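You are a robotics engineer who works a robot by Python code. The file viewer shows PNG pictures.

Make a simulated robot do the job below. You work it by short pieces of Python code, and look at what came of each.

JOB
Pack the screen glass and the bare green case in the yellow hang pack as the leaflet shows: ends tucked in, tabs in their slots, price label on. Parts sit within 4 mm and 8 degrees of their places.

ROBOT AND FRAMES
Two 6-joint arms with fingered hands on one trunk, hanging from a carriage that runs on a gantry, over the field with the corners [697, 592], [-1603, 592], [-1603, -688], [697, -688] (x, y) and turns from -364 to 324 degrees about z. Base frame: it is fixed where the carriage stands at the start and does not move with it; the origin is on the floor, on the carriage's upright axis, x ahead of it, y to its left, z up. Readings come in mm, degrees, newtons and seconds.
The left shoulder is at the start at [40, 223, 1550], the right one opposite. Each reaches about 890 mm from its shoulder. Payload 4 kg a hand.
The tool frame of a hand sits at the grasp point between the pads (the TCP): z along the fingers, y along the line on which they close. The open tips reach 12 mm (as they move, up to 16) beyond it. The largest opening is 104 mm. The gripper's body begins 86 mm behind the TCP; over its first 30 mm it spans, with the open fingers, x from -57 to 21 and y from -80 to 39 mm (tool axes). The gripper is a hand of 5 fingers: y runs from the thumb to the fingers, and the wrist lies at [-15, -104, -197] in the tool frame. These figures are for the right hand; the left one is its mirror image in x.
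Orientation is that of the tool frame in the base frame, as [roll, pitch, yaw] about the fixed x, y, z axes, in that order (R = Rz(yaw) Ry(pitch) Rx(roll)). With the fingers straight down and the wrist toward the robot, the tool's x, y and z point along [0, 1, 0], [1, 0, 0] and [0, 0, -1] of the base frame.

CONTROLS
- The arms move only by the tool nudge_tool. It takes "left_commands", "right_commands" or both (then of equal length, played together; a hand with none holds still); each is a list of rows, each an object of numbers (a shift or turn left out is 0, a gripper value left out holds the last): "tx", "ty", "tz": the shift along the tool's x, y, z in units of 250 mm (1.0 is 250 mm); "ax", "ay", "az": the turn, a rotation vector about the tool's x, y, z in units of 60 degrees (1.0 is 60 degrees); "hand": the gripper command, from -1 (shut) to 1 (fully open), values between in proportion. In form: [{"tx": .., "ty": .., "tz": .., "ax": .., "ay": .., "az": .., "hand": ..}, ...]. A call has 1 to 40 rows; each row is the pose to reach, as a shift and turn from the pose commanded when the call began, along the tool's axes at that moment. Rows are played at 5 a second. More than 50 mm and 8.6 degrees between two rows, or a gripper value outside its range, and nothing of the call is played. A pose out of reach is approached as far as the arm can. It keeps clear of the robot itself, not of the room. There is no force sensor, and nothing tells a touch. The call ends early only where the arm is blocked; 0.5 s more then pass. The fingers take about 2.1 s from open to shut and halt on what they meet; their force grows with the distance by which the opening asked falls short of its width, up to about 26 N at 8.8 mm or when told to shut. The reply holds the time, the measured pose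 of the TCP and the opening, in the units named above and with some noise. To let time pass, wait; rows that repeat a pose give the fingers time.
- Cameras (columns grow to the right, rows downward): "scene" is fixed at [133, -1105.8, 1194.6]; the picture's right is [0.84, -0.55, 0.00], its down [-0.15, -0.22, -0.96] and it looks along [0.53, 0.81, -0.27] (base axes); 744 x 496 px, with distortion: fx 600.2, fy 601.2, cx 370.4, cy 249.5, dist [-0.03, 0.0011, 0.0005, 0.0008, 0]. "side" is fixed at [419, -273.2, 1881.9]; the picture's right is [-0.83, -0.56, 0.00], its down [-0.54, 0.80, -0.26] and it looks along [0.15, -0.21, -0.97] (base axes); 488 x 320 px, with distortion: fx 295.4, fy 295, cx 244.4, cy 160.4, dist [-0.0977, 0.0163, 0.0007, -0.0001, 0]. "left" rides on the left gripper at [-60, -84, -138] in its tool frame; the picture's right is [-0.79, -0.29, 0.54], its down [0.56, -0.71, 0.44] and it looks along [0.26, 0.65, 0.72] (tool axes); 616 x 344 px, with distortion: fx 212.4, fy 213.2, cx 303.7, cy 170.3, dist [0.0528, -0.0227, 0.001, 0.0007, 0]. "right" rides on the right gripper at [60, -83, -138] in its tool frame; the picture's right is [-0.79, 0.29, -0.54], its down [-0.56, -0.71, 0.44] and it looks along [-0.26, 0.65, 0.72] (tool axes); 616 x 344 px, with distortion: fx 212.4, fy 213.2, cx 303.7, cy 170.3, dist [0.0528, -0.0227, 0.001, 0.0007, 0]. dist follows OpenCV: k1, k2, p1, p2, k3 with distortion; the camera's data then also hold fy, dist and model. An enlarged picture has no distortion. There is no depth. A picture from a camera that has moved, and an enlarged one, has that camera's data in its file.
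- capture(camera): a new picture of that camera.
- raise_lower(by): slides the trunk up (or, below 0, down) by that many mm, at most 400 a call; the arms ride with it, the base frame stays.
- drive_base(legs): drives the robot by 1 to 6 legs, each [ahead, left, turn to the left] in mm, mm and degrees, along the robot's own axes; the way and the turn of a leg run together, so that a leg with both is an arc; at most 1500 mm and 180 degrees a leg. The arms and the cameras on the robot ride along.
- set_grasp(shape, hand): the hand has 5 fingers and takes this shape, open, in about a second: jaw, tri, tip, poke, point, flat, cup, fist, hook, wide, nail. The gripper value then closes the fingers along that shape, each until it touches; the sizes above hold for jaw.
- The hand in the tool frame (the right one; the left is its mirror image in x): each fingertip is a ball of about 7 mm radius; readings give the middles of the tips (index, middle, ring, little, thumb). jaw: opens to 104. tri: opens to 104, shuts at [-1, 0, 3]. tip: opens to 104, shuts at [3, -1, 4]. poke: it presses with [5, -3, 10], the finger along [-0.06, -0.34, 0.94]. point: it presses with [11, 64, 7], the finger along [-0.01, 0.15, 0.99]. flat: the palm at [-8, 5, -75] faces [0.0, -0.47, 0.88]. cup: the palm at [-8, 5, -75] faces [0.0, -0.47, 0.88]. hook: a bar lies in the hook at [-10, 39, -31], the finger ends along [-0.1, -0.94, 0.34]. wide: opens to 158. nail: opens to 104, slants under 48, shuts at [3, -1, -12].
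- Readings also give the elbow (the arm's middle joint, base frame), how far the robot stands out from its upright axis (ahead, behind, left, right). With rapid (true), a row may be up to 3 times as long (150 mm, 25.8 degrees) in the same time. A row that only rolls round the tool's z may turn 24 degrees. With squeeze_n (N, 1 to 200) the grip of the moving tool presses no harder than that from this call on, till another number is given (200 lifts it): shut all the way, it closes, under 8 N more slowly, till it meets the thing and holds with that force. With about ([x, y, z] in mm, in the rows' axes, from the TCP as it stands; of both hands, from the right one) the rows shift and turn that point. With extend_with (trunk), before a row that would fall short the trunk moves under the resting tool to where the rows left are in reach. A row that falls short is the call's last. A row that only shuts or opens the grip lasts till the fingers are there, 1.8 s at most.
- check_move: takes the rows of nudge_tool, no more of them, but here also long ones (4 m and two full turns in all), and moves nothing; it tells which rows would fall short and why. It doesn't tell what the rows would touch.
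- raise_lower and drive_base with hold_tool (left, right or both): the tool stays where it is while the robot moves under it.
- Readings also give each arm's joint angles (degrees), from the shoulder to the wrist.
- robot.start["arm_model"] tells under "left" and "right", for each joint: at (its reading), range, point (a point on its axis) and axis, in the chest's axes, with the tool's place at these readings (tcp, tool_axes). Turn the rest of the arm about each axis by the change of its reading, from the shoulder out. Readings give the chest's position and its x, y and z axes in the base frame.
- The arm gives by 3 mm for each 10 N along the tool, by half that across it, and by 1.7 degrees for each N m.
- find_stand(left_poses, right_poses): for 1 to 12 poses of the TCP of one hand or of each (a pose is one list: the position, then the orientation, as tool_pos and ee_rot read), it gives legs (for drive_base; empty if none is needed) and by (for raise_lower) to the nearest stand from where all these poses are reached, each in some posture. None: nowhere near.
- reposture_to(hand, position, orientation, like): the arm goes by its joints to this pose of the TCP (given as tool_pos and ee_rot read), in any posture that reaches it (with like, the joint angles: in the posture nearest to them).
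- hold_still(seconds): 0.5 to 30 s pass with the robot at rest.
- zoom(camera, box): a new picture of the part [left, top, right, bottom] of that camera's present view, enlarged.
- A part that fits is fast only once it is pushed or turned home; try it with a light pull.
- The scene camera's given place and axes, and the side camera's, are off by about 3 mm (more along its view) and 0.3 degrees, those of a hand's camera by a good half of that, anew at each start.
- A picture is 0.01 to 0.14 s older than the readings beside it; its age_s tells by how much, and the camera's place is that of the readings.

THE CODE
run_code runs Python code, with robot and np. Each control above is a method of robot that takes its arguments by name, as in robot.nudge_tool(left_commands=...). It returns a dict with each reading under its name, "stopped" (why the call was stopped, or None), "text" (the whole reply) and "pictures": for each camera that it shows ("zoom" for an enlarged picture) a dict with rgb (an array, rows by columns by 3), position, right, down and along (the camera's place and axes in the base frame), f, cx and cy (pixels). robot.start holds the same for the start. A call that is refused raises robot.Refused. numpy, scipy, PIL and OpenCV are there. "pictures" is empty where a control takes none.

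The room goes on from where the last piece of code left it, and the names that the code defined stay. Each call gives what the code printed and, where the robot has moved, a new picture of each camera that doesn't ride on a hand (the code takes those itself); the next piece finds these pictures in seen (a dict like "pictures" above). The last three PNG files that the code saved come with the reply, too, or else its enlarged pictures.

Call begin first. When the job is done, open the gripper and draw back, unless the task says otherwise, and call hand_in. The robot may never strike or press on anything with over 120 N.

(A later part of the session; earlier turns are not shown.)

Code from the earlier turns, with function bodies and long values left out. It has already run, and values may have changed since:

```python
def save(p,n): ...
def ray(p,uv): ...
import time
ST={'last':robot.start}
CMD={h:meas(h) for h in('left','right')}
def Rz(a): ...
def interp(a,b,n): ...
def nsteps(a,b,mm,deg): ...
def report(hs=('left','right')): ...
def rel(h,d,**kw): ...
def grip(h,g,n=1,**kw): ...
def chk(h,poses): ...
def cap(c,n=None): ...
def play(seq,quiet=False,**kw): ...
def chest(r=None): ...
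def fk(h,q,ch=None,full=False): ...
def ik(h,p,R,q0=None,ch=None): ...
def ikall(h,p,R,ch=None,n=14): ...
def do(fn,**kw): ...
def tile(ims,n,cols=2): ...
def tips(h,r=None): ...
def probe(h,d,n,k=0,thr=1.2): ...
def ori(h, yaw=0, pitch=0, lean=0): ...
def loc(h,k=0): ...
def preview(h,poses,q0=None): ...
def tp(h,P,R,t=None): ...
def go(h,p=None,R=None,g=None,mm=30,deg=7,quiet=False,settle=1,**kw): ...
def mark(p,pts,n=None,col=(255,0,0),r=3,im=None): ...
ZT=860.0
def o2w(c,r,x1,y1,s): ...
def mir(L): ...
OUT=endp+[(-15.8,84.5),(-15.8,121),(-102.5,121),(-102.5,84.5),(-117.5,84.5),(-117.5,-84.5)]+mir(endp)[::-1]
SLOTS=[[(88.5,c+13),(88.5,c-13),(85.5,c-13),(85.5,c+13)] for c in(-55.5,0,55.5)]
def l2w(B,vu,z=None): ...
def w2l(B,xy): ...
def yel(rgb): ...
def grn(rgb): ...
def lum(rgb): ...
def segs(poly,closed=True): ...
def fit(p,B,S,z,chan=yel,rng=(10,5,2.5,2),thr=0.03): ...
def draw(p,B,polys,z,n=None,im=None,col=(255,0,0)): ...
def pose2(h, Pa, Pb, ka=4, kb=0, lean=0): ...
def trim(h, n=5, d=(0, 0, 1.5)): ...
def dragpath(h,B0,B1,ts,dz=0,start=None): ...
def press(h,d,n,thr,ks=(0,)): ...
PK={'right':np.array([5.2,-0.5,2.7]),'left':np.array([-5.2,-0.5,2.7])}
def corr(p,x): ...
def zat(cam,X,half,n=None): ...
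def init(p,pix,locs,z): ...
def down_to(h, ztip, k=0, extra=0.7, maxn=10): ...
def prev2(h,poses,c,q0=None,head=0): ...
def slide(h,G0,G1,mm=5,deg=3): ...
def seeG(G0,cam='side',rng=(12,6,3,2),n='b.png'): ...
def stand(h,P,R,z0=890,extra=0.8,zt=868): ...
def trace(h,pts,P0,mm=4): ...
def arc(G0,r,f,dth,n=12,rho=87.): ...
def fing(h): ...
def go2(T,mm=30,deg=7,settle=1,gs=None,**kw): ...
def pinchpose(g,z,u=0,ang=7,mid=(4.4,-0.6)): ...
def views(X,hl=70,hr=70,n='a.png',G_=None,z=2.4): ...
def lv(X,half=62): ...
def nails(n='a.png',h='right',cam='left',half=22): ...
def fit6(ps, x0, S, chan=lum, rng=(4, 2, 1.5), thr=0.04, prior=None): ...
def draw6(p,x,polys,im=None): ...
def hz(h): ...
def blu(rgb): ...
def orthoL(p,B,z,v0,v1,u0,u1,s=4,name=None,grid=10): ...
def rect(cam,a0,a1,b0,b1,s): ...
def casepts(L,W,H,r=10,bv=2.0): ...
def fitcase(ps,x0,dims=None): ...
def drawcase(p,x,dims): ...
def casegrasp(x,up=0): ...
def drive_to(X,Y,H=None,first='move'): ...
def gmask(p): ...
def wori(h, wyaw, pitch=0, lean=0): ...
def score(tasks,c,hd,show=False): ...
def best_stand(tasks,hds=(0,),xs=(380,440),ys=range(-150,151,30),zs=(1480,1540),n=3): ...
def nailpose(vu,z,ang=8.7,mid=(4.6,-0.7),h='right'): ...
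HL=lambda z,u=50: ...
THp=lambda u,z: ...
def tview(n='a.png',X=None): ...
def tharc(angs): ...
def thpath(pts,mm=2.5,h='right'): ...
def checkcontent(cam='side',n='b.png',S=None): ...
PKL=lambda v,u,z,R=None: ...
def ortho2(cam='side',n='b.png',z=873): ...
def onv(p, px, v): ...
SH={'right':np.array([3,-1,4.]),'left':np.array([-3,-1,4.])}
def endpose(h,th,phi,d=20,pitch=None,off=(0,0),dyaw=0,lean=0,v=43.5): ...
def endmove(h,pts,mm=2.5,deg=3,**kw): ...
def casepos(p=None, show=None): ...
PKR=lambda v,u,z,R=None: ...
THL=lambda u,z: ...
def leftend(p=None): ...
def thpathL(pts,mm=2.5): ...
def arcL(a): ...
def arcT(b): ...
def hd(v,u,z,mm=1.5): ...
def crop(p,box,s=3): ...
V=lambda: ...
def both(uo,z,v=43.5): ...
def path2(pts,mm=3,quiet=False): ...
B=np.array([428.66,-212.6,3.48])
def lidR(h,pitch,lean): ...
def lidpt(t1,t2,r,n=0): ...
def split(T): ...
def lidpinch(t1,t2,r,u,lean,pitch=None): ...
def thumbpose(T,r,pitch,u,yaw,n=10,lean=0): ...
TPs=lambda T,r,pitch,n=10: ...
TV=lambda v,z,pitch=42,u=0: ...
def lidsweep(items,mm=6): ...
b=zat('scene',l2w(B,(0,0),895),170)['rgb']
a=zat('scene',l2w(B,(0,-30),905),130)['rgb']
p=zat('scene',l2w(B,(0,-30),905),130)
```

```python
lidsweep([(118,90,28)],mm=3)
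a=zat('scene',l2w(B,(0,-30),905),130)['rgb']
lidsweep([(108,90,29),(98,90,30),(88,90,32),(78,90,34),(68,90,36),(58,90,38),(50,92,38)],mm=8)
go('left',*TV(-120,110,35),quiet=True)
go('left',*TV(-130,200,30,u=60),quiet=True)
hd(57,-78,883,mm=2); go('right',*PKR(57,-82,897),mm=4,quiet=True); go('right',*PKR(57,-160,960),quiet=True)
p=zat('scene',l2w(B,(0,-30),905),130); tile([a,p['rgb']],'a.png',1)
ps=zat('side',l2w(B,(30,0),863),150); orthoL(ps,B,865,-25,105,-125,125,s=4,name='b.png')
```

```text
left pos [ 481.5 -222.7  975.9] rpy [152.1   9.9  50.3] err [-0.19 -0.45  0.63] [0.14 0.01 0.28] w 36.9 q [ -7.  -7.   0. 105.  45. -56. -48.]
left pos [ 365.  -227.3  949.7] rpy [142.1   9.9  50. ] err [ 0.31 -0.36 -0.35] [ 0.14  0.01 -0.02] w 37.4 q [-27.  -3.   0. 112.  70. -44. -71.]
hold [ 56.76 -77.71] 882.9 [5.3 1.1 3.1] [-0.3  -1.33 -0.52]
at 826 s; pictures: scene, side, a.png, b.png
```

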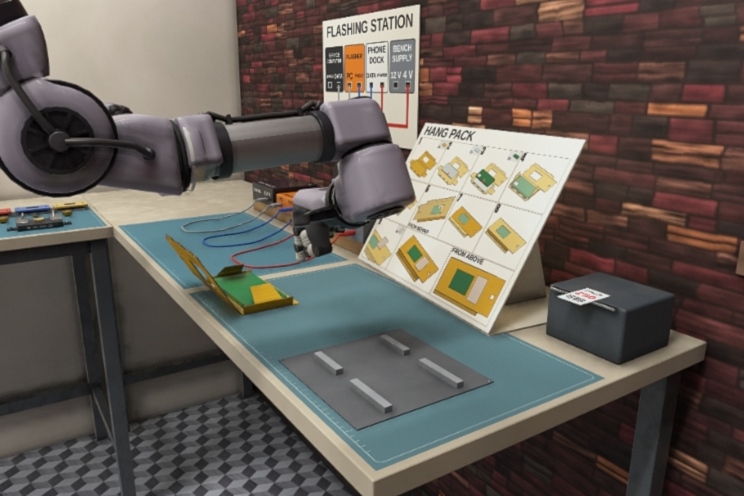

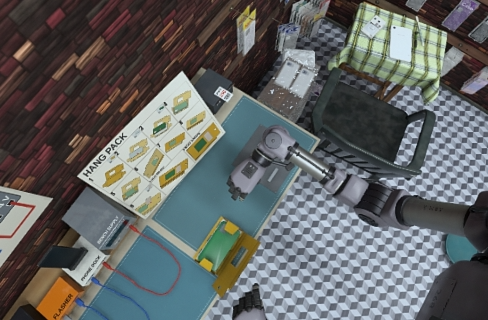

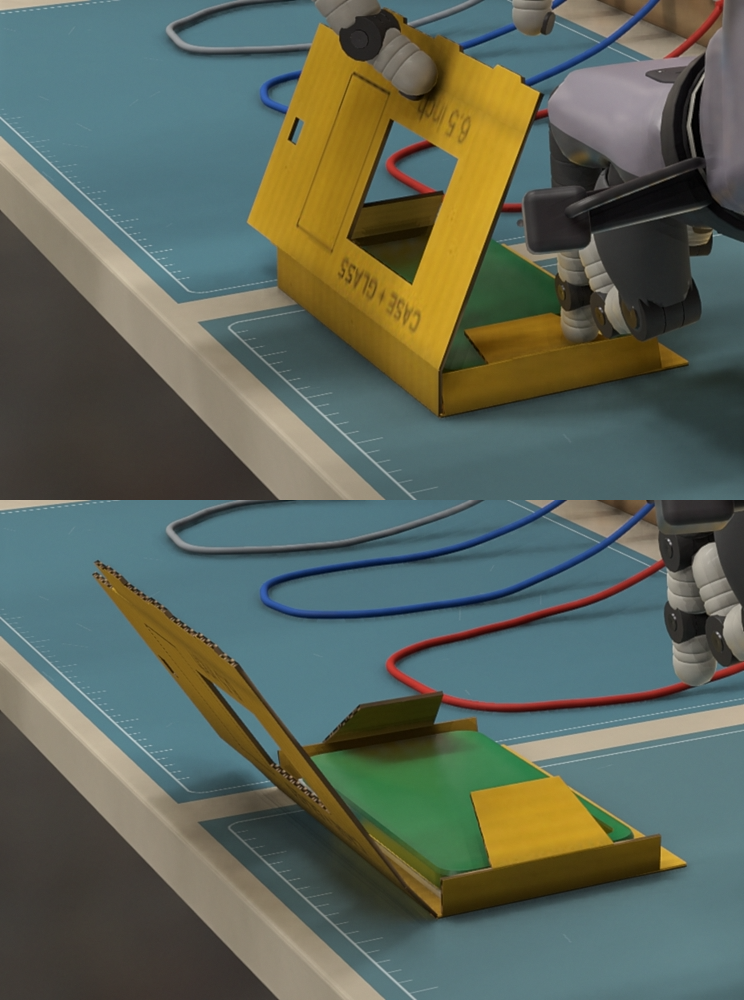

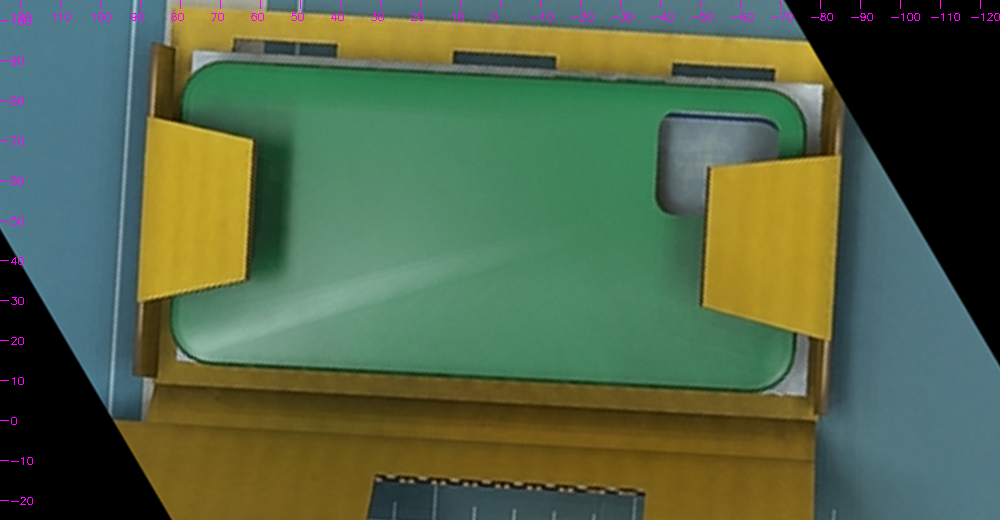

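```python
def fitbase(B0,p=None,rng=(4,2.5,2)):
    p=p or zat('side',l2w(B0,(50,0),863),150)
    S=[((96,-82),(96,82)),((96,82.7),(88,82.7)),((88,-83.6),(96,-83.6))]
    for u0,u1 in [(-68,-43),(-13,12.5),(42,67.5)]:
        S+=[((88.3,u1),(88.3,u0))]
    return p,S
print(SLOTS); print(OUT)
B1=np.array([433.2,-208.5,0.5])
ps=zat('side',l2w(B1,(45,0),863),170); orthoL(ps,B1,862,-25,105,-125,125,s=4,name='b.png');
```

```text
[[(88.5, -42.5), (88.5, -68.5), (85.5, -68.5), (85.5, -42.5)], [(88.5, 13), (88.5, -13), (85.5, -13), (85.5, 13)], [(88.5, 68.5), (88.5, 42.5), (85.5, 42.5), (85.5, 68.5)]]
[(96, 84.5), (85.5, 84.5), (85.5, 98.2), (66.5, 98.2), (60.6, 134.4), (26.4, 134.4), (20.2, 98.2), (2, 98.2), (2, 84.5), (-15.8, 84.5), (-15.8, 121), (-102.5, 121), (-102.5, 84.5), (-117.5, 84.5), (-117.5, -84.5), (2, -84.5), (2, -98.2), (20.2, -98.2), (26.4, -134.4), (60.6, -134.4), (66.5, -98.2), (85.5, -98.2), (85.5, -84.5), (96, -84.5)]
at 826 s; pictures: b.png
```

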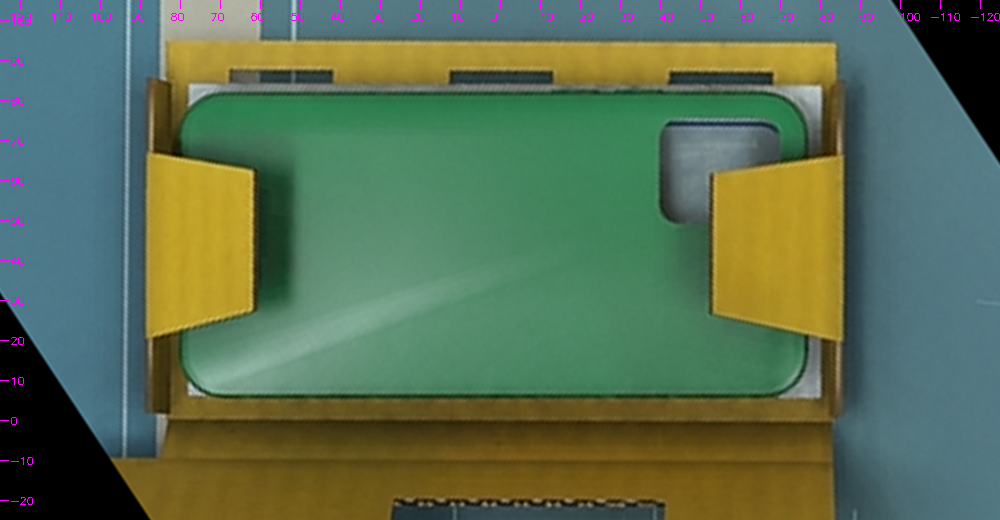

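```python
B=np.array([432.6,-208.4,0.5])
def onu(p,px,u):
    o,d=ray(p,px); a=np.radians(B[2]); n=np.array([-np.sin(a),np.cos(a),0]); t=(u-(o[:2]-B[:2])@n[:2])/(d@n); X=o+t*d
    return np.array([w2l(B,X)[0],X[2]-ZT])
print([onu(p,q,-83.7) for q in [(437,415),(238,163),(686,365)]])
res=[]
for u,lean in [(35,10),(35,15)]:
    tasks=[('left',*lidpinch(60,0,130,u,lean)),('left',*lidpinch(60,0,77,u,lean)),('left',*lidpinch(68,26,76,u,lean,-12)),('left',*lidpinch(25,87,71,u,lean)),('left',*lidpinch(53,59,130,u,lean))]
    for x,y,z in [(15,-340,1470),(15,-370,1470),(-20,-370,1470),(15,-400,1470)]:
        c=[x,y,z]; res.append((score(tasks,c,0),u,lean,c,tasks))
res.sort(key=lambda r:-r[0])
for r in res[:7]: print(r[1:3],end=' '); score(r[4],r[3],0,True)
```

```text
[array([-0.9 ,  2.02]), array([-62.61, 101.76]), array([94.32,  0.9 ])]
(35, 15) [ -20 -370 1470] 0 4.5 [('left', [-31, -3, 122, 28, -26, -20]), ('left', [-25, -2, 111, 34, -21, -25]), ('left', [2, -3, 102, 9, -78, 6]), ('left', [10, -3, 90, 9, -84, 8]), ('left', [15, -3, 94, 9, -93, 10])]
(35, 15) [  15 -370 1470] 0 3.7 [('left', [-37, -3, 125, 32, -24, -24]), ('left', [-31, -2, 114, 38, -19, -29]), ('left', [-4, -4, 108, 9, -79, 6]), ('left', [4, -3, 98, 9, -86, 8]), ('left', [10, -3, 102, 9, -95, 10])]
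(35, 15) [  15 -400 1470] 0 2.5 [('left', [-38, 4, 124, 31, -20, -16]), ('left', [-31, 5, 114, 39, -17, -24]), ('left', [-4, 2, 109, 14, -78, 8]), ('left', [4, 2, 98, 14, -85, 9]), ('left', [10, 2, 102, 14, -95, 11])]
(35, 10) [ -20 -370 1470] 0 2.4 [('left', [-31, -9, 122, 21, -25, -21]), ('left', [-26, -7, 110, 24, -20, -23]), ('left', [2, -7, 102, 2, -78, 4]), ('left', [10, -5, 90, 2, -84, 6]), ('left', [16, -6, 93, 2, -94, 7])]
(35, 10) [  15 -370 1470] 0 2.3 [('left', [-38, -9, 125, 25, -23, -25]), ('left', [-31, -6, 114, 28, -18, -27]), ('left', [-4, -7, 108, 1, -79, 3]), ('left', [4, -6, 97, 2, -86, 5]), ('left', [11, -6, 101, 1, -96, 6])]
(35, 10) [  15 -400 1470] 0 2.2 [('left', [-38, -1, 124, 23, -20, -16]), ('left', [-32, 0, 113, 28, -16, -21]), ('left', [-4, -1, 108, 7, -79, 5]), ('left', [4, -1, 97, 7, -86, 6]), ('left', [10, -1, 101, 7, -96, 7])]
(35, 15) [  15 -340 1470] 0 0.1 [('left', [-37, -11, 126, 33, -27, -32]), ('left', [-31, -8, 115, 37, -21, -34]), ('left', [-4, -10, 108, 3, -78, 4]), ('left', [4, -8, 97, 4, -85, 8]), ('left', [10, -9, 101, 3, -95, 9])]
at 826 s; pictures: none, as the robot has not moved
```

```python
drive_to(-20,-370)
UP,LN=35,12
def LP(t1,t2,r=77,c=0,lead=0): return lidpinch(t1,t2,r-c,UP,LN,90-t1-t2-lead)
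print(preview('left',[LP(58.5,0,150),LP(58.5,0,77),LP(68,26,77,2,8),LP(25,87,77,6)]))
chk('left',[LP(58.5,0,150),LP(58.5,0,77),LP(68,26,77,2,8),LP(25,87,77,6)])
go('left',*LP(58.5,0,150),g=-0.45)
go('left',*LP(58.5,0,120),mm=10,quiet=True); trim('left',4)
go('left',*LP(58.5,0,77),mm=6)
fing('left'); print(w2l(B,tips('left')),tips('left')[:,2]-ZT)
p=zat('scene',l2w(B,(-10,0),915),130,'a.png'); save(robot.zoom(camera='left',box=[216,100,456,320])['pictures']['zoom'],'c.png')
```

```text
base [-19.7, -372.0, -0.3] chest [-21.1, -369.1, 1473.7]
  -> [-35.  -7.   0. 125.  26. -24. -23.] err 0.0 minq2 -7
  -> [-26.  -4.   0. 110.  32. -17. -27.] err 0.0 minq2 -7
  -> [  2.  -5.   0. 101.   5. -77.   5.] err 0.0 minq2 -7
  -> [ 10.  -4.   0.  90.   5. -84.   7.] err 0.0 minq2 -7
True
every row is in reach
left fingertips at the last pose, as now bent (base frame): [[469.0, -178.0, 924.0], [459.0, -150.0, 978.0], [458.0, -133.0, 983.0], [456.0, -116.0, 987.0], [421.0, -171.0, 942.0]]
left pos [ 344.4 -170.8 1004.8] rpy [147.8  10.5  84.1] err [-0.37 -0.4  -0.89] [-0.3  -0.1  -0.04] w 28.4 q [-35.  -6.   0. 125.  26. -24. -23.]
trim left [-0.29 -0.94 -1.44] sd [0.15 0.56 0.48] [-0.11 -0.22  0.08]
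left pos [ 384.5 -169.2  944.5] rpy [148.1  10.2  84.1] err [1.59 0.87 1.05] [ 0.03  0.16 -0.09] w 28.4 q [-26.  -4.   0. 110.  31. -18. -26.]
left w 28.4 [[-7.3, 21.0, 4.0], [9.5, -3.9, -47.6], [0.2, -22.3, 2.3]]
[[-28.59  31.61]
 [-74.24  58.83]
 [-78.96  77.25]
 [-83.59  93.98]
 [-65.61  39.37]] [ 93.37 120.56 122.79 123.71  70.94]
at 834 s; pictures: scene, side, a.png, c.png
```

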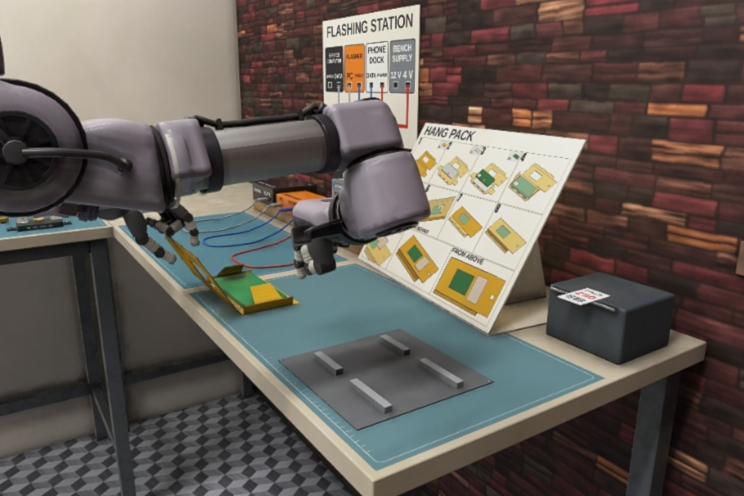

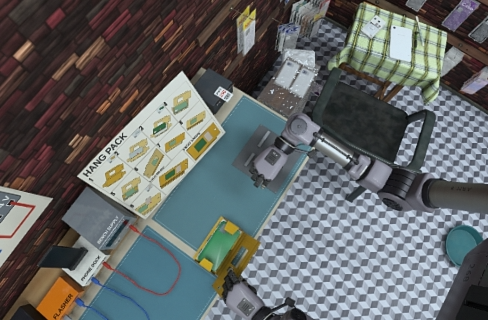

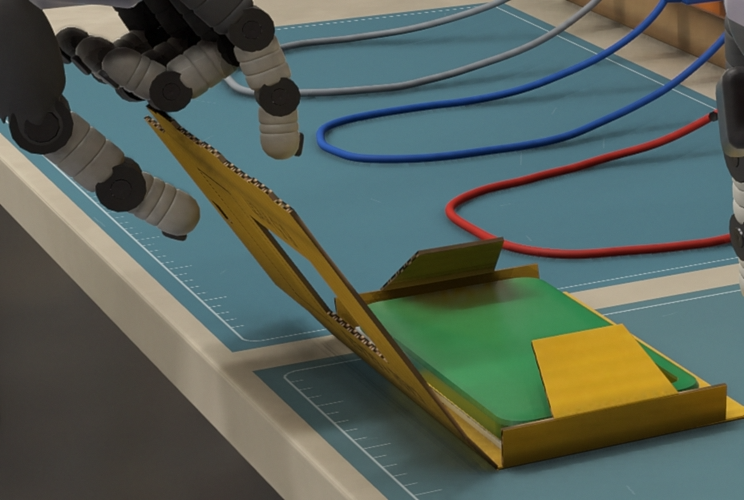

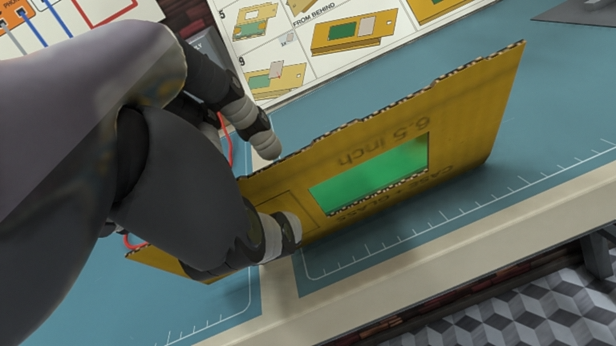

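```python
go('left',*LP(58.5,0,125),mm=12,quiet=True)
do('set_grasp',shape='tri',hand='left'); grip('left',-0.5,3,quiet=True); print(ST['last']['left_fingertips'])
SHtip=dict(SH); SH['left']=np.array([1.,-0.5,3.5]); UP=40; LN=10
go('left',*LP(58.5,0,125),quiet=True)
go('left',*LP(58.5,0,77),mm=6)
a=zat('scene',l2w(B,(-10,0),915),130)['rgb']
grip('left',-0.7,2,quiet=True); grip('left',-0.85,2,quiet=True); grip('left',-1,3); print(ST['last']['left_fingertips'])
p=zat('scene',l2w(B,(-10,0),915),130); tile([a,p['rgb']],'a.png',1); save(robot.zoom(camera='left',box=[216,100,456,320])['pictures']['zoom'],'c.png')
```

```text
[[-7.4, 20.6, 4.0], [10.2, 19.9, 4.5], [26.6, -6.8, -55.7], [42.3, -10.3, -62.3], [0.0, -20.9, 3.2]]
left pos [ 383.4 -168.8  942.8] rpy [148.2   8.4  85.1] err [ 1.1   0.41 -0.67] [ 0.12  0.08 -0.15] w 27.1 q [-26.  -5.   0. 110.  28. -17. -26.]
left pos [ 383.2 -168.9  943. ] rpy [148.2   8.4  85.1] err [ 0.9   0.31 -0.47] [ 0.12  0.08 -0.15] w 0.0 q [-26.  -5.   0. 110.  27. -17. -26.]
[[-5.5, 6.7, 3.7], [10.4, 6.6, 2.7], [24.9, -7.4, -61.6], [42.0, -9.9, -65.4], [0.0, -5.9, 2.4]]
at 846 s; pictures: scene, side, a.png, c.png
```

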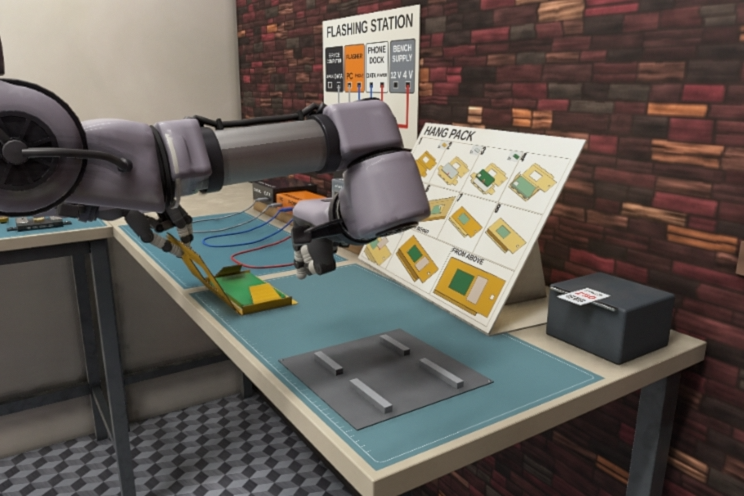

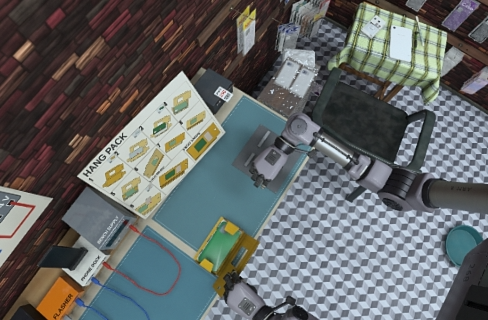

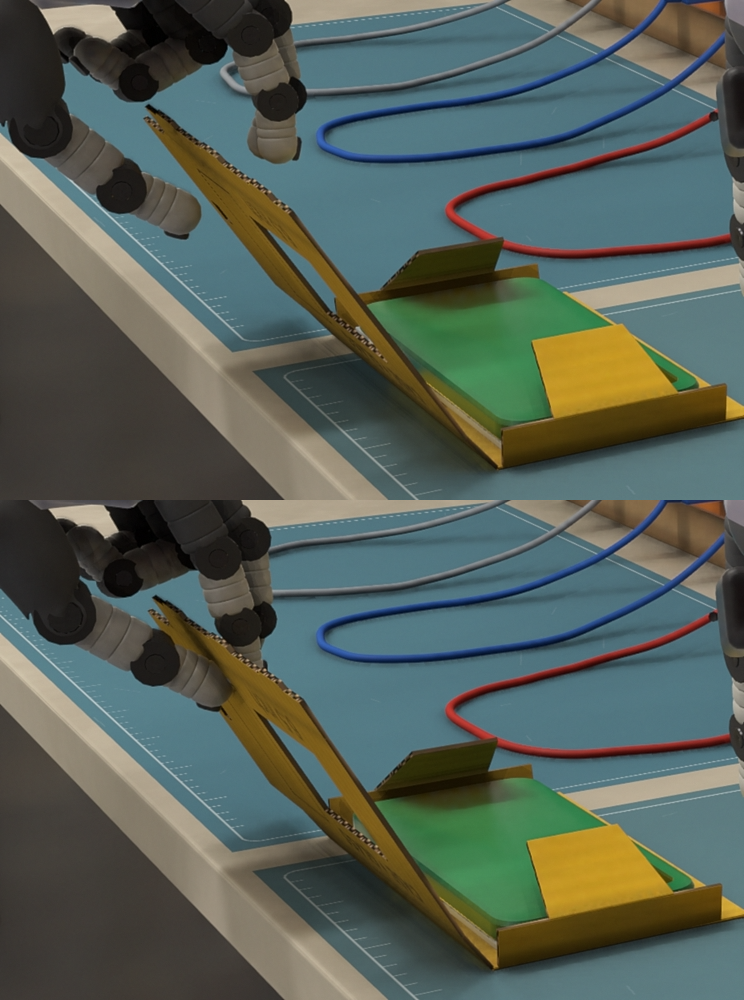

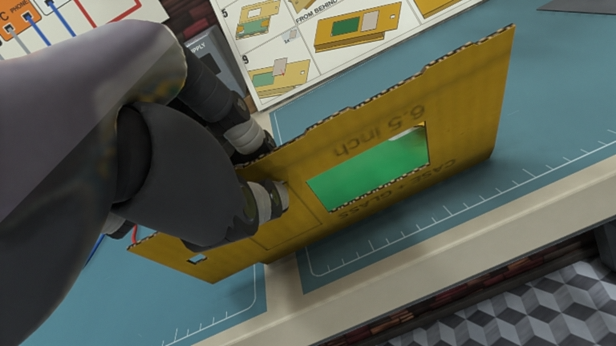

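```python
B=np.array([431.3,-208.4,0.5])
def lidpath(items,mm=4):
    seq=[];cur=CMD['left']
    for it in items:
        b=LP(*it); seq+=interp(cur,b,nsteps(cur,b,mm,3)); cur=b
    play({'left':seq+[seq[-1]]}); print(ST['last']['left_fingertips'])
SV=lambda: zat('scene',l2w(B,(10,-20),915),130)
lidpath([(61,3,77,0.5,0),(64,7,77,1.0,2),(66,16,77,1.6,4)])
a=SV()['rgb']
lidpath([(67,27,77,2.2,5)])
p=SV(); tile([a,p['rgb']],'a.png',1)
```

```text
left pos [ 412.9 -165.9  955.1] rpy [176.   10.1  89.9] err [-1.38  3.02  1.35] [-0.12  0.06  0.09] w 0.0 q [-11.  -7.   0. 110.   3. -58.  -1.]
[[-5.3, 4.5, 3.7], [10.4, 6.6, 2.7], [27.2, -4.4, -66.1], [42.7, -6.7, -71.1], [0.0, -5.9, 2.4]]
left pos [ 431.3 -168.   956.7] rpy [-170.9    9.5   92.2] err [0.24 0.78 3.04] [ 0.38 -0.02  0.13] w 0.1 q [ -0.  -6.   0. 103.   2. -75.   3.]
[[-5.3, 4.5, 3.7], [10.4, 6.6, 2.7], [27.2, -4.4, -66.1], [42.7, -6.7, -71.1], [0.4, -7.3, 1.9]]
at 850 s; pictures: scene, side, a.png
```

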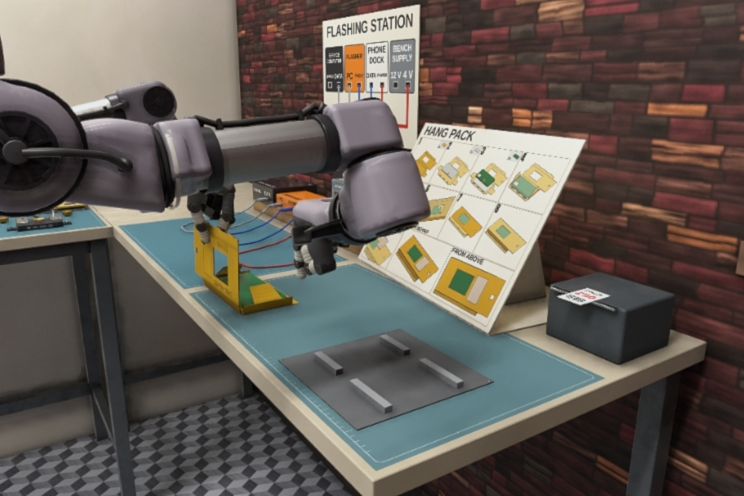

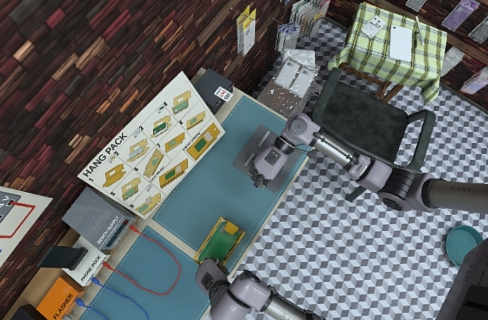

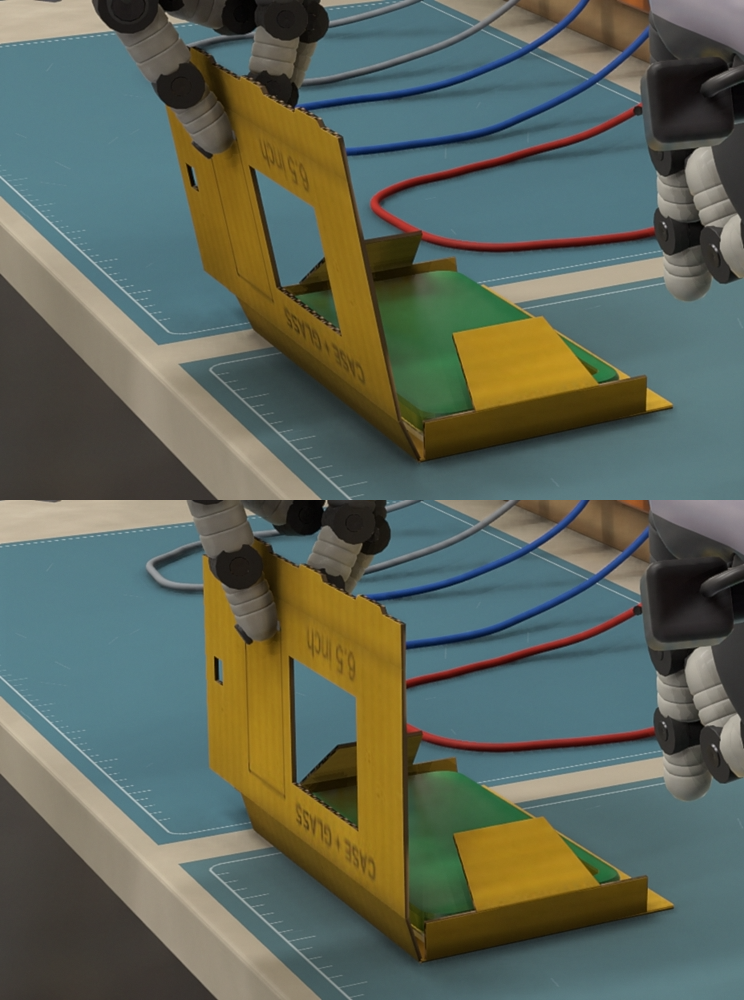

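```python
lidpath([(65,35,77,2.5,4),(62,43,77,2.8,2),(57,53,77,3.3,0),(50,62,77,3.8,0)],mm=3)
p=SV(); save(p,'a.png')
```

```text
left pos [ 454.3 -168.3  949.3] rpy [-158.     9.2   94.1] err [4.26 0.31 5.16] [ 0.09 -0.3  -0.13] w 0.7 q [ 11.  -5.   0.  90.   3. -86.   6.]
[[-6.8, 4.9, 2.6], [10.4, 5.5, 3.1], [27.2, -4.4, -66.1], [42.7, -6.7, -71.1], [0.4, -7.3, 1.9]]
at 852 s; pictures: scene, side, a.png
```

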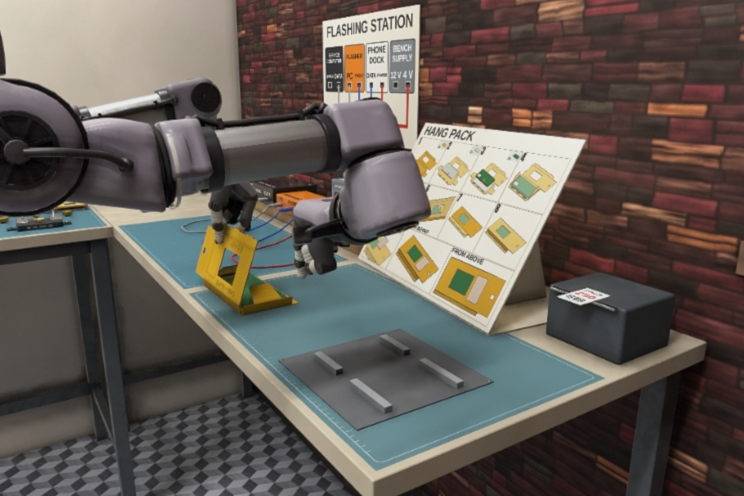

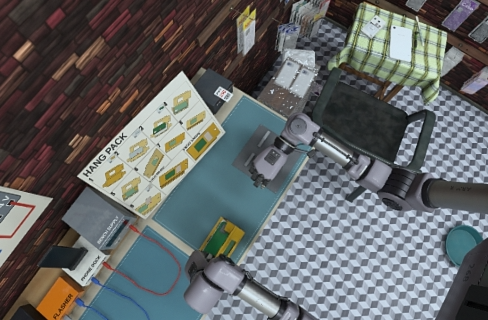

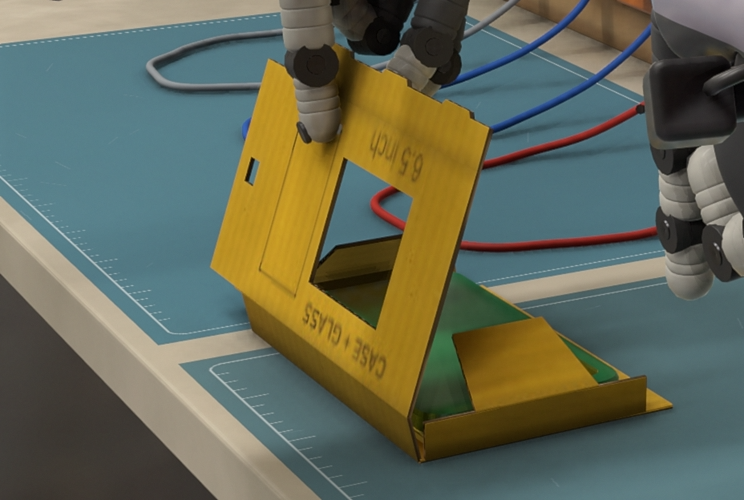

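```python
def angs(p,a,b,c,u=-83.7):
    A,Bq,C=[onu(p,q,u) for q in (a,b,c)]; t1=np.degrees(np.arctan2(*( (Bq-A)[::-1]*[1,-1] ))); T=np.degrees(np.arctan2(*((C-Bq)[::-1]*[1,-1])))
    print(A,Bq,C,'t1',round(t1),'T',round(T),'t2',round(T-t1),'len',np.linalg.norm(Bq-A).round(1),np.linalg.norm(C-Bq).round(1))
angs(p,(421,460),(411,421),(490,127))
lidpath([(43,68,77,5.5,0)],mm=2)
a=SV()['rgb']
lidpath([(36,74,77,7,0)],mm=2)
p=SV(); tile([a,p['rgb']],'a.png',1)
```

```text
[-0.09  1.66] [-2.8 16.2] [ 30.41 113.24] t1 79 T 109 t2 29 len 14.8 102.6
left pos [ 450.3 -167.6  946.5] rpy [-158.6    9.4   94.2] err [3.51 1.04 4.77] [-0.08  0.1   0.07] w 0.7 q [ 10.  -5.   0.  91.   3. -85.   6.]
[[-6.8, 4.9, 2.6], [10.4, 5.5, 3.1], [27.2, -4.4, -66.1], [42.7, -6.7, -71.1], [0.4, -7.3, 1.9]]
left pos [ 446.1 -168.1  942.7] rpy [-159.6    9.2   94.2] err [2.28 0.57 3.4 ] [0.18 0.13 0.23] w 0.6 q [  9.  -5.   0.  92.   2. -84.   6.]
[[-6.8, 4.9, 2.6], [10.4, 5.5, 3.1], [27.2, -4.4, -66.1], [42.7, -6.7, -71.1], [0.4, -7.3, 1.9]]
at 854 s; pictures: scene, side, a.png
```

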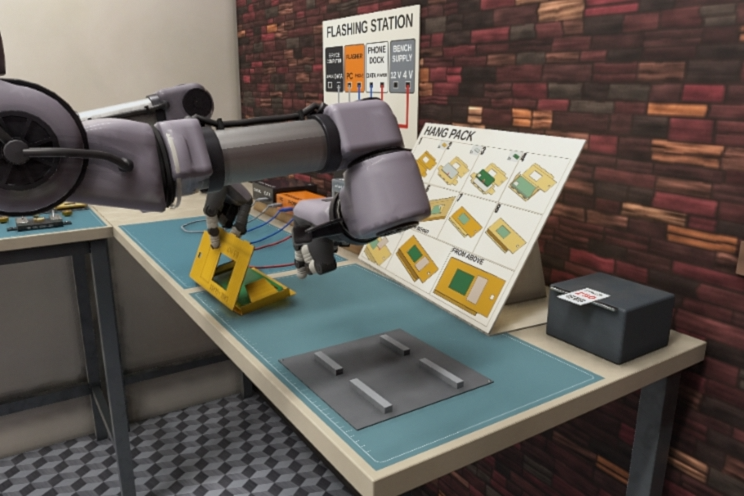

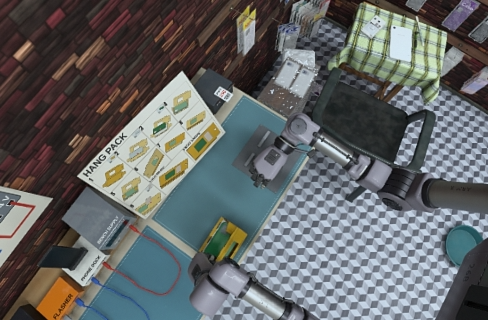

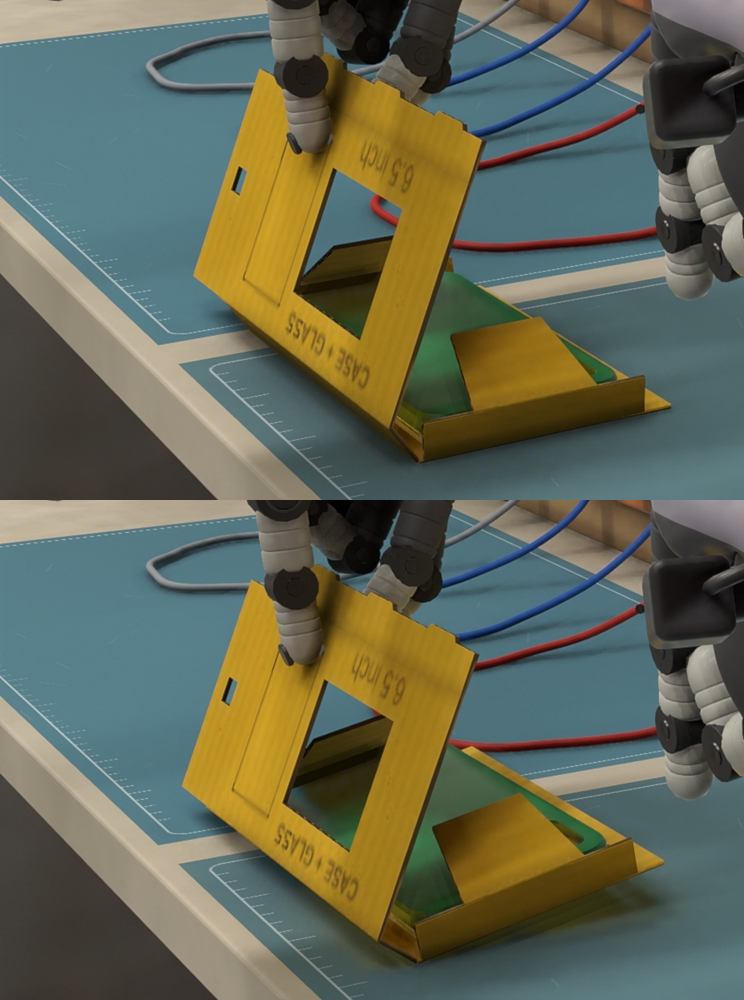

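```python
angs(p,(415,462),(380,439),(478,154))
lidpath([(43,68,77,5.0,0),(48,64,77,3,0)],mm=1.5)
a=SV()['rgb']
lidpath([(56,53,77,1.5,0)],mm=2)
p=SV(); tile([a,p['rgb']],'a.png',1)
```

```text
[-2.24  1.4 ] [-13.9   12.11] [ 25.72 104.65] t1 43 T 113 t2 71 len 15.8 100.7
left pos [ 451.3 -168.   945.9] rpy [-157.8    9.2   94.5] err [1.38 0.61 1.38] [ 0.07 -0.1   0.24] w 0.0 q [ 11.  -5.   0.  90.   3. -85.   6.]
[[-6.0, 4.8, 4.3], [10.2, 6.6, 3.1], [27.2, -4.4, -66.1], [42.7, -6.7, -71.1], [-0.8, -6.1, 1.6]]
left pos [ 448.1 -167.5  949.1] rpy [-160.3    9.5   94. ] err [-0.25  1.13  0.35] [-0.08  0.42  0.14] w 0.0 q [  9.  -5.   0.  93.   3. -84.   6.]
[[-6.0, 4.8, 4.3], [10.2, 6.6, 3.1], [27.2, -4.4, -66.1], [42.7, -6.7, -71.1], [-0.8, -6.1, 1.6]]
at 856 s; pictures: scene, side, a.png
```

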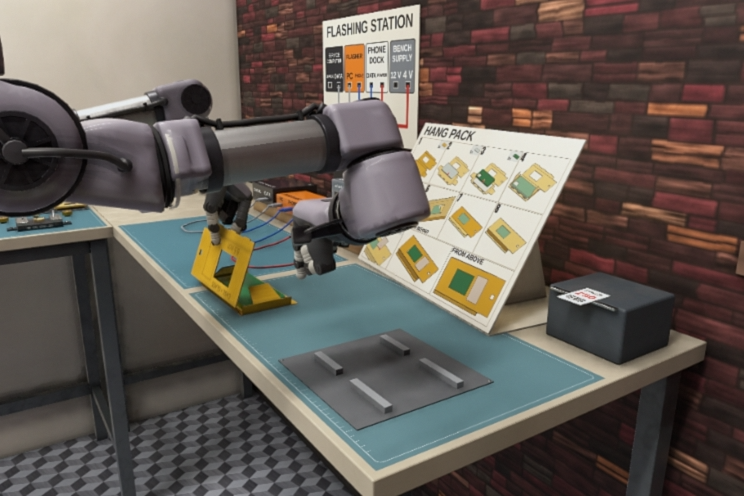

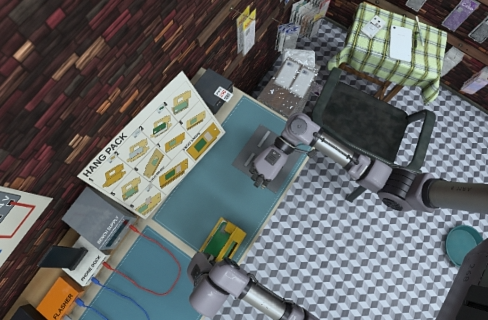

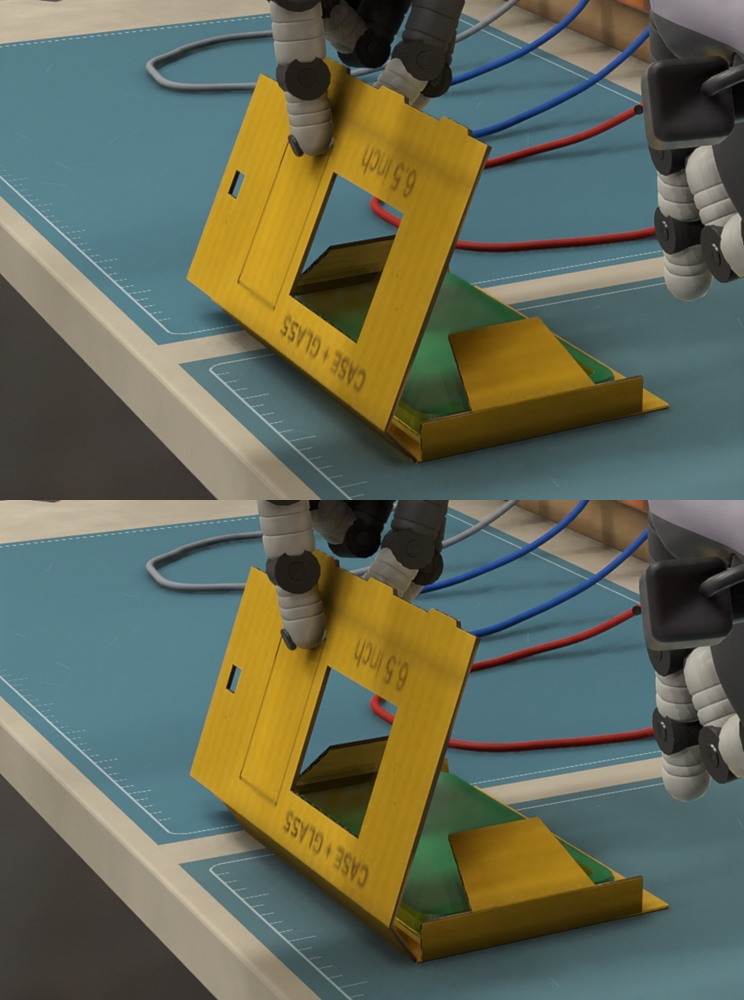

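```python
lidpath([(58,46,77,0.8,0)],mm=2)
grip('left',-0.8,2,quiet=True); grip('left',-0.5,2,quiet=True)
go('left',*LP(58,46,125),mm=10,quiet=True)
go('left',CMD['left'][0]+[-20,80,40],wori('left',-40,15),quiet=True)
p=SV(); save(p,'a.png')
ps=zat('side',l2w(B,(45,0),863),170); orthoL(ps,B,862,-25,105,-125,125,s=4,name='b.png');
```

```text
left pos [ 443.2 -168.6  952.9] rpy [-165.6    9.4   93. ] err [0.82 0.08 1.17] [0.29 0.21 0.03] w 0.0 q [  5.  -6.   0.  98.   2. -80.   5.]
[[-6.4, 6.1, 4.2], [10.2, 6.6, 3.1], [27.2, -4.4, -66.1], [42.7, -6.7, -71.1], [-0.8, -6.1, 1.6]]
at 864 s; pictures: scene, side, a.png, b.png
```

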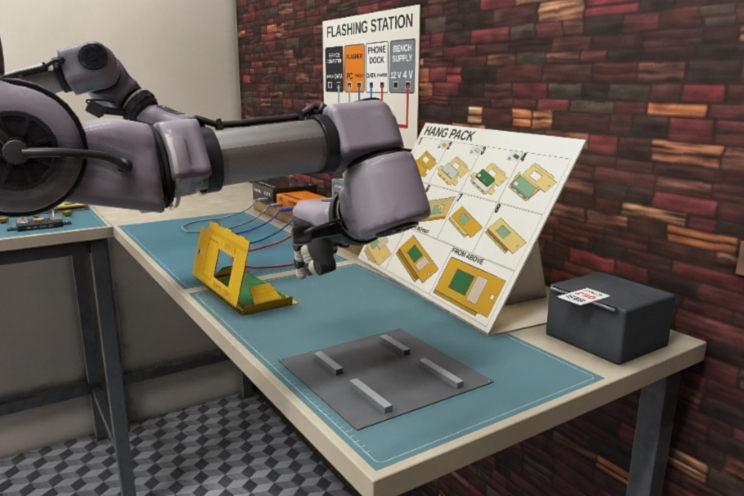

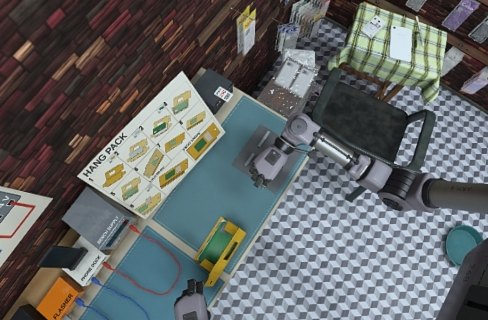

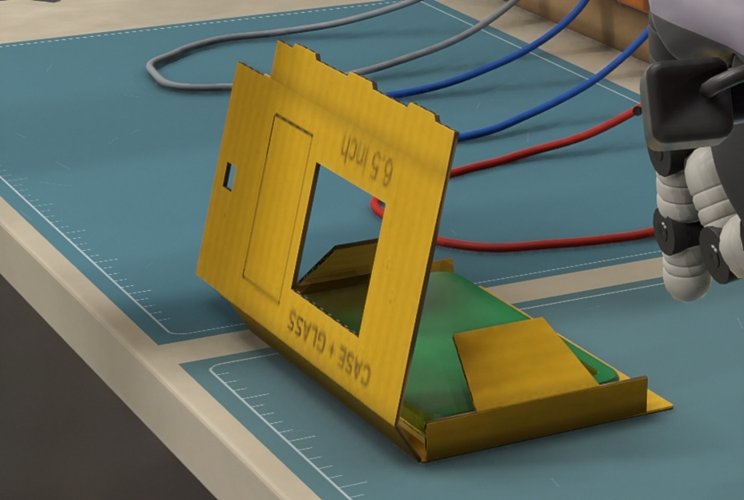

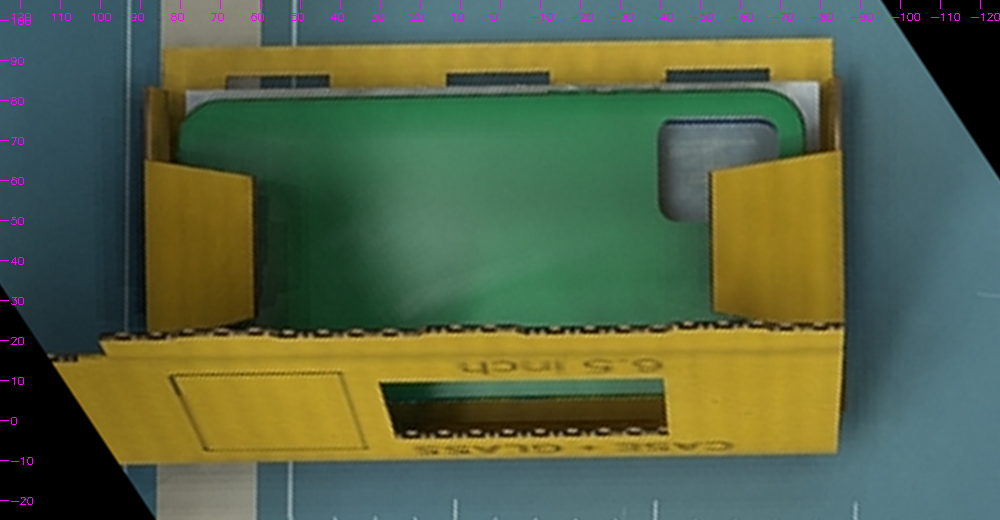

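```python
B=np.array([430.6,-208.6,1.3]); SH['left']=SHtip['left']
angs(p,(422,461),(398,425),(458,131))
def split2(T):
    t1=min(58+(T-104)*0.54,88); return t1,T-t1
def lidpoke(T,r,u=52,yaw=75,pitch=30,n=8.7):
    v,z=lidpt(*split2(T),r,n); return tp('left',l2w(B,(v,u),ZT+z),ori('left',yaw,pitch),PK['left'])
def jawpose(v,u,z,lean=5,pitch=0): return (l2w(B,(v,u),ZT+z),lidR('right',pitch,lean))
res=[]
for uj,lean in [(-52,5),(-30,5)]:
    tasks=[('left',*lidpoke(100,92)),('left',*lidpoke(140,82)),('left',*lidpoke(180,70)),('right',*jawpose(45,uj,12,lean)),('right',*jawpose(45,uj,70,lean))]
    for x,y,z,hd_ in [(20,-140,1470,0),(20,-110,1470,0),(20,-80,1470,0),(30,-30,1470,-12),(20,-190,1470,12),(50,-110,1470,0)]:
        c=[x,y,z]; res.append((score(tasks,c,hd_),uj,lean,c,hd_,tasks))
res.sort(key=lambda r:-r[0])
for r in res[:8]: print(r[1:3],end=' '); score(r[5],r[3],r[4],True)
```

```text
[-0.3  1.3] [-7.97 15.85] [ 18.7  113.44] t1 62 T 105 t2 43 len 16.4 101.2
(-52, 5) [  20 -110 1470] 0 -7.6 [('left', [-1, -19, 97, 47, -80, -80]), ('left', [9, -14, 80, 52, -74, -83]), ('left', [16, -11, 62, 59, -67, -93]), ('right', [-4, -15, 87, -9, -47, -2]), ('right', [-4, -18, 99, -10, -57, -4])]
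(-52, 5) [  50 -110 1470] 0 -9.2 [('left', [-6, -20, 102, 46, -82, -81]), ('left', [4, -15, 86, 51, -75, -83]), ('left', [10, -12, 70, 57, -69, -92]), ('right', [-9, -16, 92, -9, -47, -3]), ('right', [-9, -19, 103, -10, -57, -6])]
(-52, 5) [  20 -190 1470] 12 -9.5 [('left', [5, -17, 90, 50, -89, -84]), ('left', [17, -14, 69, 53, -81, -90]), ('left', [27, -12, 45, 59, -73, -102]), ('right', [-8, -17, 89, -21, -44, 14]), ('right', [-9, -21, 101, -20, -54, 9])]
(-52, 5) [  30  -30 1470] -12 -10.3 [('left', [-6, -21, 101, 43, -71, -76]), ('left', [4, -15, 87, 49, -65, -78]), ('left', [9, -11, 71, 57, -58, -86]), ('right', [2, -14, 83, 1, -50, -16]), ('right', [2, -16, 94, -2, -61, -16])]
(-30, 5) [  30  -30 1470] -12 -10.3 [('left', [-6, -21, 101, 43, -71, -76]), ('left', [4, -15, 87, 49, -65, -78]), ('left', [9, -11, 71, 57, -58, -86]), ('right', [2, -17, 82, -3, -49, -15]), ('right', [1, -19, 94, -5, -60, -16])]
(-30, 5) [  20 -110 1470] 0 -10.6 [('left', [-1, -19, 97, 47, -80, -80]), ('left', [9, -14, 80, 52, -74, -83]), ('left', [16, -11, 62, 59, -67, -93]), ('right', [-4, -18, 86, -13, -46, -1]), ('right', [-4, -22, 97, -14, -56, -5])]
(-52, 5) [  20 -140 1470] 0 -11.8 [('left', [-1, -14, 99, 51, -81, -78]), ('left', [9, -10, 81, 56, -75, -83]), ('left', [16, -8, 64, 61, -69, -93]), ('right', [-3, -19, 85, -14, -45, -1]), ('right', [-4, -23, 97, -15, -55, -5])]
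(-52, 5) [  20  -80 1470] 0 -12.0 [('left', [-1, -23, 95, 43, -79, -82]), ('left', [10, -18, 78, 49, -72, -84]), ('left', [17, -14, 59, 56, -65, -94]), ('right', [-4, -11, 89, -5, -48, -2]), ('right', [-4, -13, 100, -6, -59, -4])]
at 864 s; pictures: none, as the robot has not moved
```

```python
def lidpoke(T,r,u=55,yaw=95,pitch=32,n=8.7):
    v,z=lidpt(*split2(T),r,n); return tp('left',l2w(B,(v,u),ZT+z),ori('left',yaw,pitch),PK['left'])
res=[]; P0=l2w(B,(45,0)); t0=time.time()
uj=-52
for hd_ in (-25,-40):
    tasks=[('left',*lidpoke(100,92)),('left',*lidpoke(180,70)),('right',*jawpose(45,uj,12,5)),('right',*jawpose(45,uj,60,5))]
    for x in (430,480):
        for y in (-90,-55,-20):
            c=np.r_[P0-(Rz(hd_)@[x,y,0])[:2],1470]; res.append((score(tasks,c,hd_),x,y,c,hd_,tasks))
res.sort(key=lambda r:-r[0])
for r in res[:8]: print(r[1:3],end=' '); score(r[5],r[3],r[4],True)
print(time.time()-t0); print(ST['last']['text'])
```

```text
(480, -55) [  64.   45. 1470.] -25 -4.5 [('left', [-3, -15, 99, 51, -76, -78]), ('left', [12, -6, 68, 66, -66, -92]), ('right', [8, -14, 77, 8, -54, -29]), ('right', [7, -16, 87, 6, -63, -28])]
(430, -55) [ 109.   24. 1470.] -25 -6.8 [('left', [-11, -17, 107, 50, -78, -80]), ('left', [3, -7, 80, 64, -67, -90]), ('right', [0, -15, 87, 7, -56, -31]), ('right', [-1, -18, 96, 5, -65, -31])]
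(480, -20) [ 121.  116. 1470.] -40 -7.3 [('left', [-12, -18, 107, 46, -64, -74]), ('left', [0, -5, 82, 64, -54, -84]), ('right', [14, -15, 69, 14, -59, -44]), ('right', [13, -17, 80, 11, -67, -42])]
(480, -20) [  49.   13. 1470.] -25 -9.2 [('left', [-3, -9, 101, 57, -76, -76]), ('left', [12, -2, 69, 69, -67, -92]), ('right', [9, -18, 75, 4, -52, -28]), ('right', [7, -20, 85, 1, -61, -28])]
(430, -20) [ 159.   84. 1470.] -40 -9.4 [('left', [-20, -20, 113, 47, -66, -78]), ('left', [-8, -6, 91, 64, -55, -84]), ('right', [5, -17, 81, 12, -62, -45]), ('right', [4, -20, 90, 9, -70, -44])]
(480, -90) [  79.   77. 1470.] -25 -9.8 [('left', [-3, -21, 97, 46, -75, -80]), ('left', [13, -10, 66, 62, -64, -92]), ('right', [8, -9, 79, 13, -56, -30]), ('right', [7, -10, 89, 11, -64, -28])]
(430, -20) [  94.   -8. 1470.] -25 -20.9 [('left', [-12, -11, 108, 56, -77, -78]), ('left', [2, -2, 80, 68, -68, -90]), ('right', [0, -20, 85, 2, -54, -31]), ('right', [-1, -23, 94, 0, -63, -31])]
(430, -90) [ 124.   56. 1470.] -25 -22.4 [('left', [-11, -23, 104, 46, -78, -83]), ('left', [3, -11, 78, 60, -66, -90]), ('right', [-1, -10, 89, 12, -58, -31]), ('right', [-1, -12, 98, 10, -66, -30])]
3.614802122116089
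t: 863.9
left_tool_pos: [434.9, -87.5, 1040.3]
left_ee_rot: [165.0, -0.1, 50.1]
left_grip_width: 26.9
left_shape: tri
left_fingertips: [[-7.3, 19.7, 3.9], [10.6, 20.2, 3.9], [25.8, -8.0, -54.8], [41.8, -8.9, -63.0], [0.5, -20.6, 3.3]]
left_joint angles: [-8.4, 29.9, 0.0, 117.0, 54.5, -58.3, -29.8]
left_elbow: [8.9, 27.0, 1172.4]
right_tool_pos: [465.7, -441.7, 964.7]
right_ee_rot: [152.2, -0.2, 175.0]
right_grip_width: 0.0
right_shape: poke
right_fingertips: [[5.1, -1.5, 3.0], [-9.9, -4.6, -46.6], [-26.2, -7.8, -56.5], [-41.4, -10.5, -61.2], [5.8, -3.8, -41.2]]
right_joint angles: [17.7, 0.6, 0.0, 76.4, 65.1, -87.8, -84.2]
right_elbow: [150.3, -598.4, 1153.7]
left joints allow a turn about the tool's z of: [80.0, -100.0]
trunk travel left (down, up): [-646.0, 154.0]
robot x, y, heading: [-19.9, -372.3, -0.3]
stands out: [548.0, 94.0, 467.0, 302.0]
chest position: [-19.2, -369.8, 1472.6]
chest axes: [[1.0, -0.0067, 0.0], [0.0067, 1.0, 0.0001], [0.0, -0.0001, 1.0]]
at 864 s; pictures: none, as the robot has not moved
```

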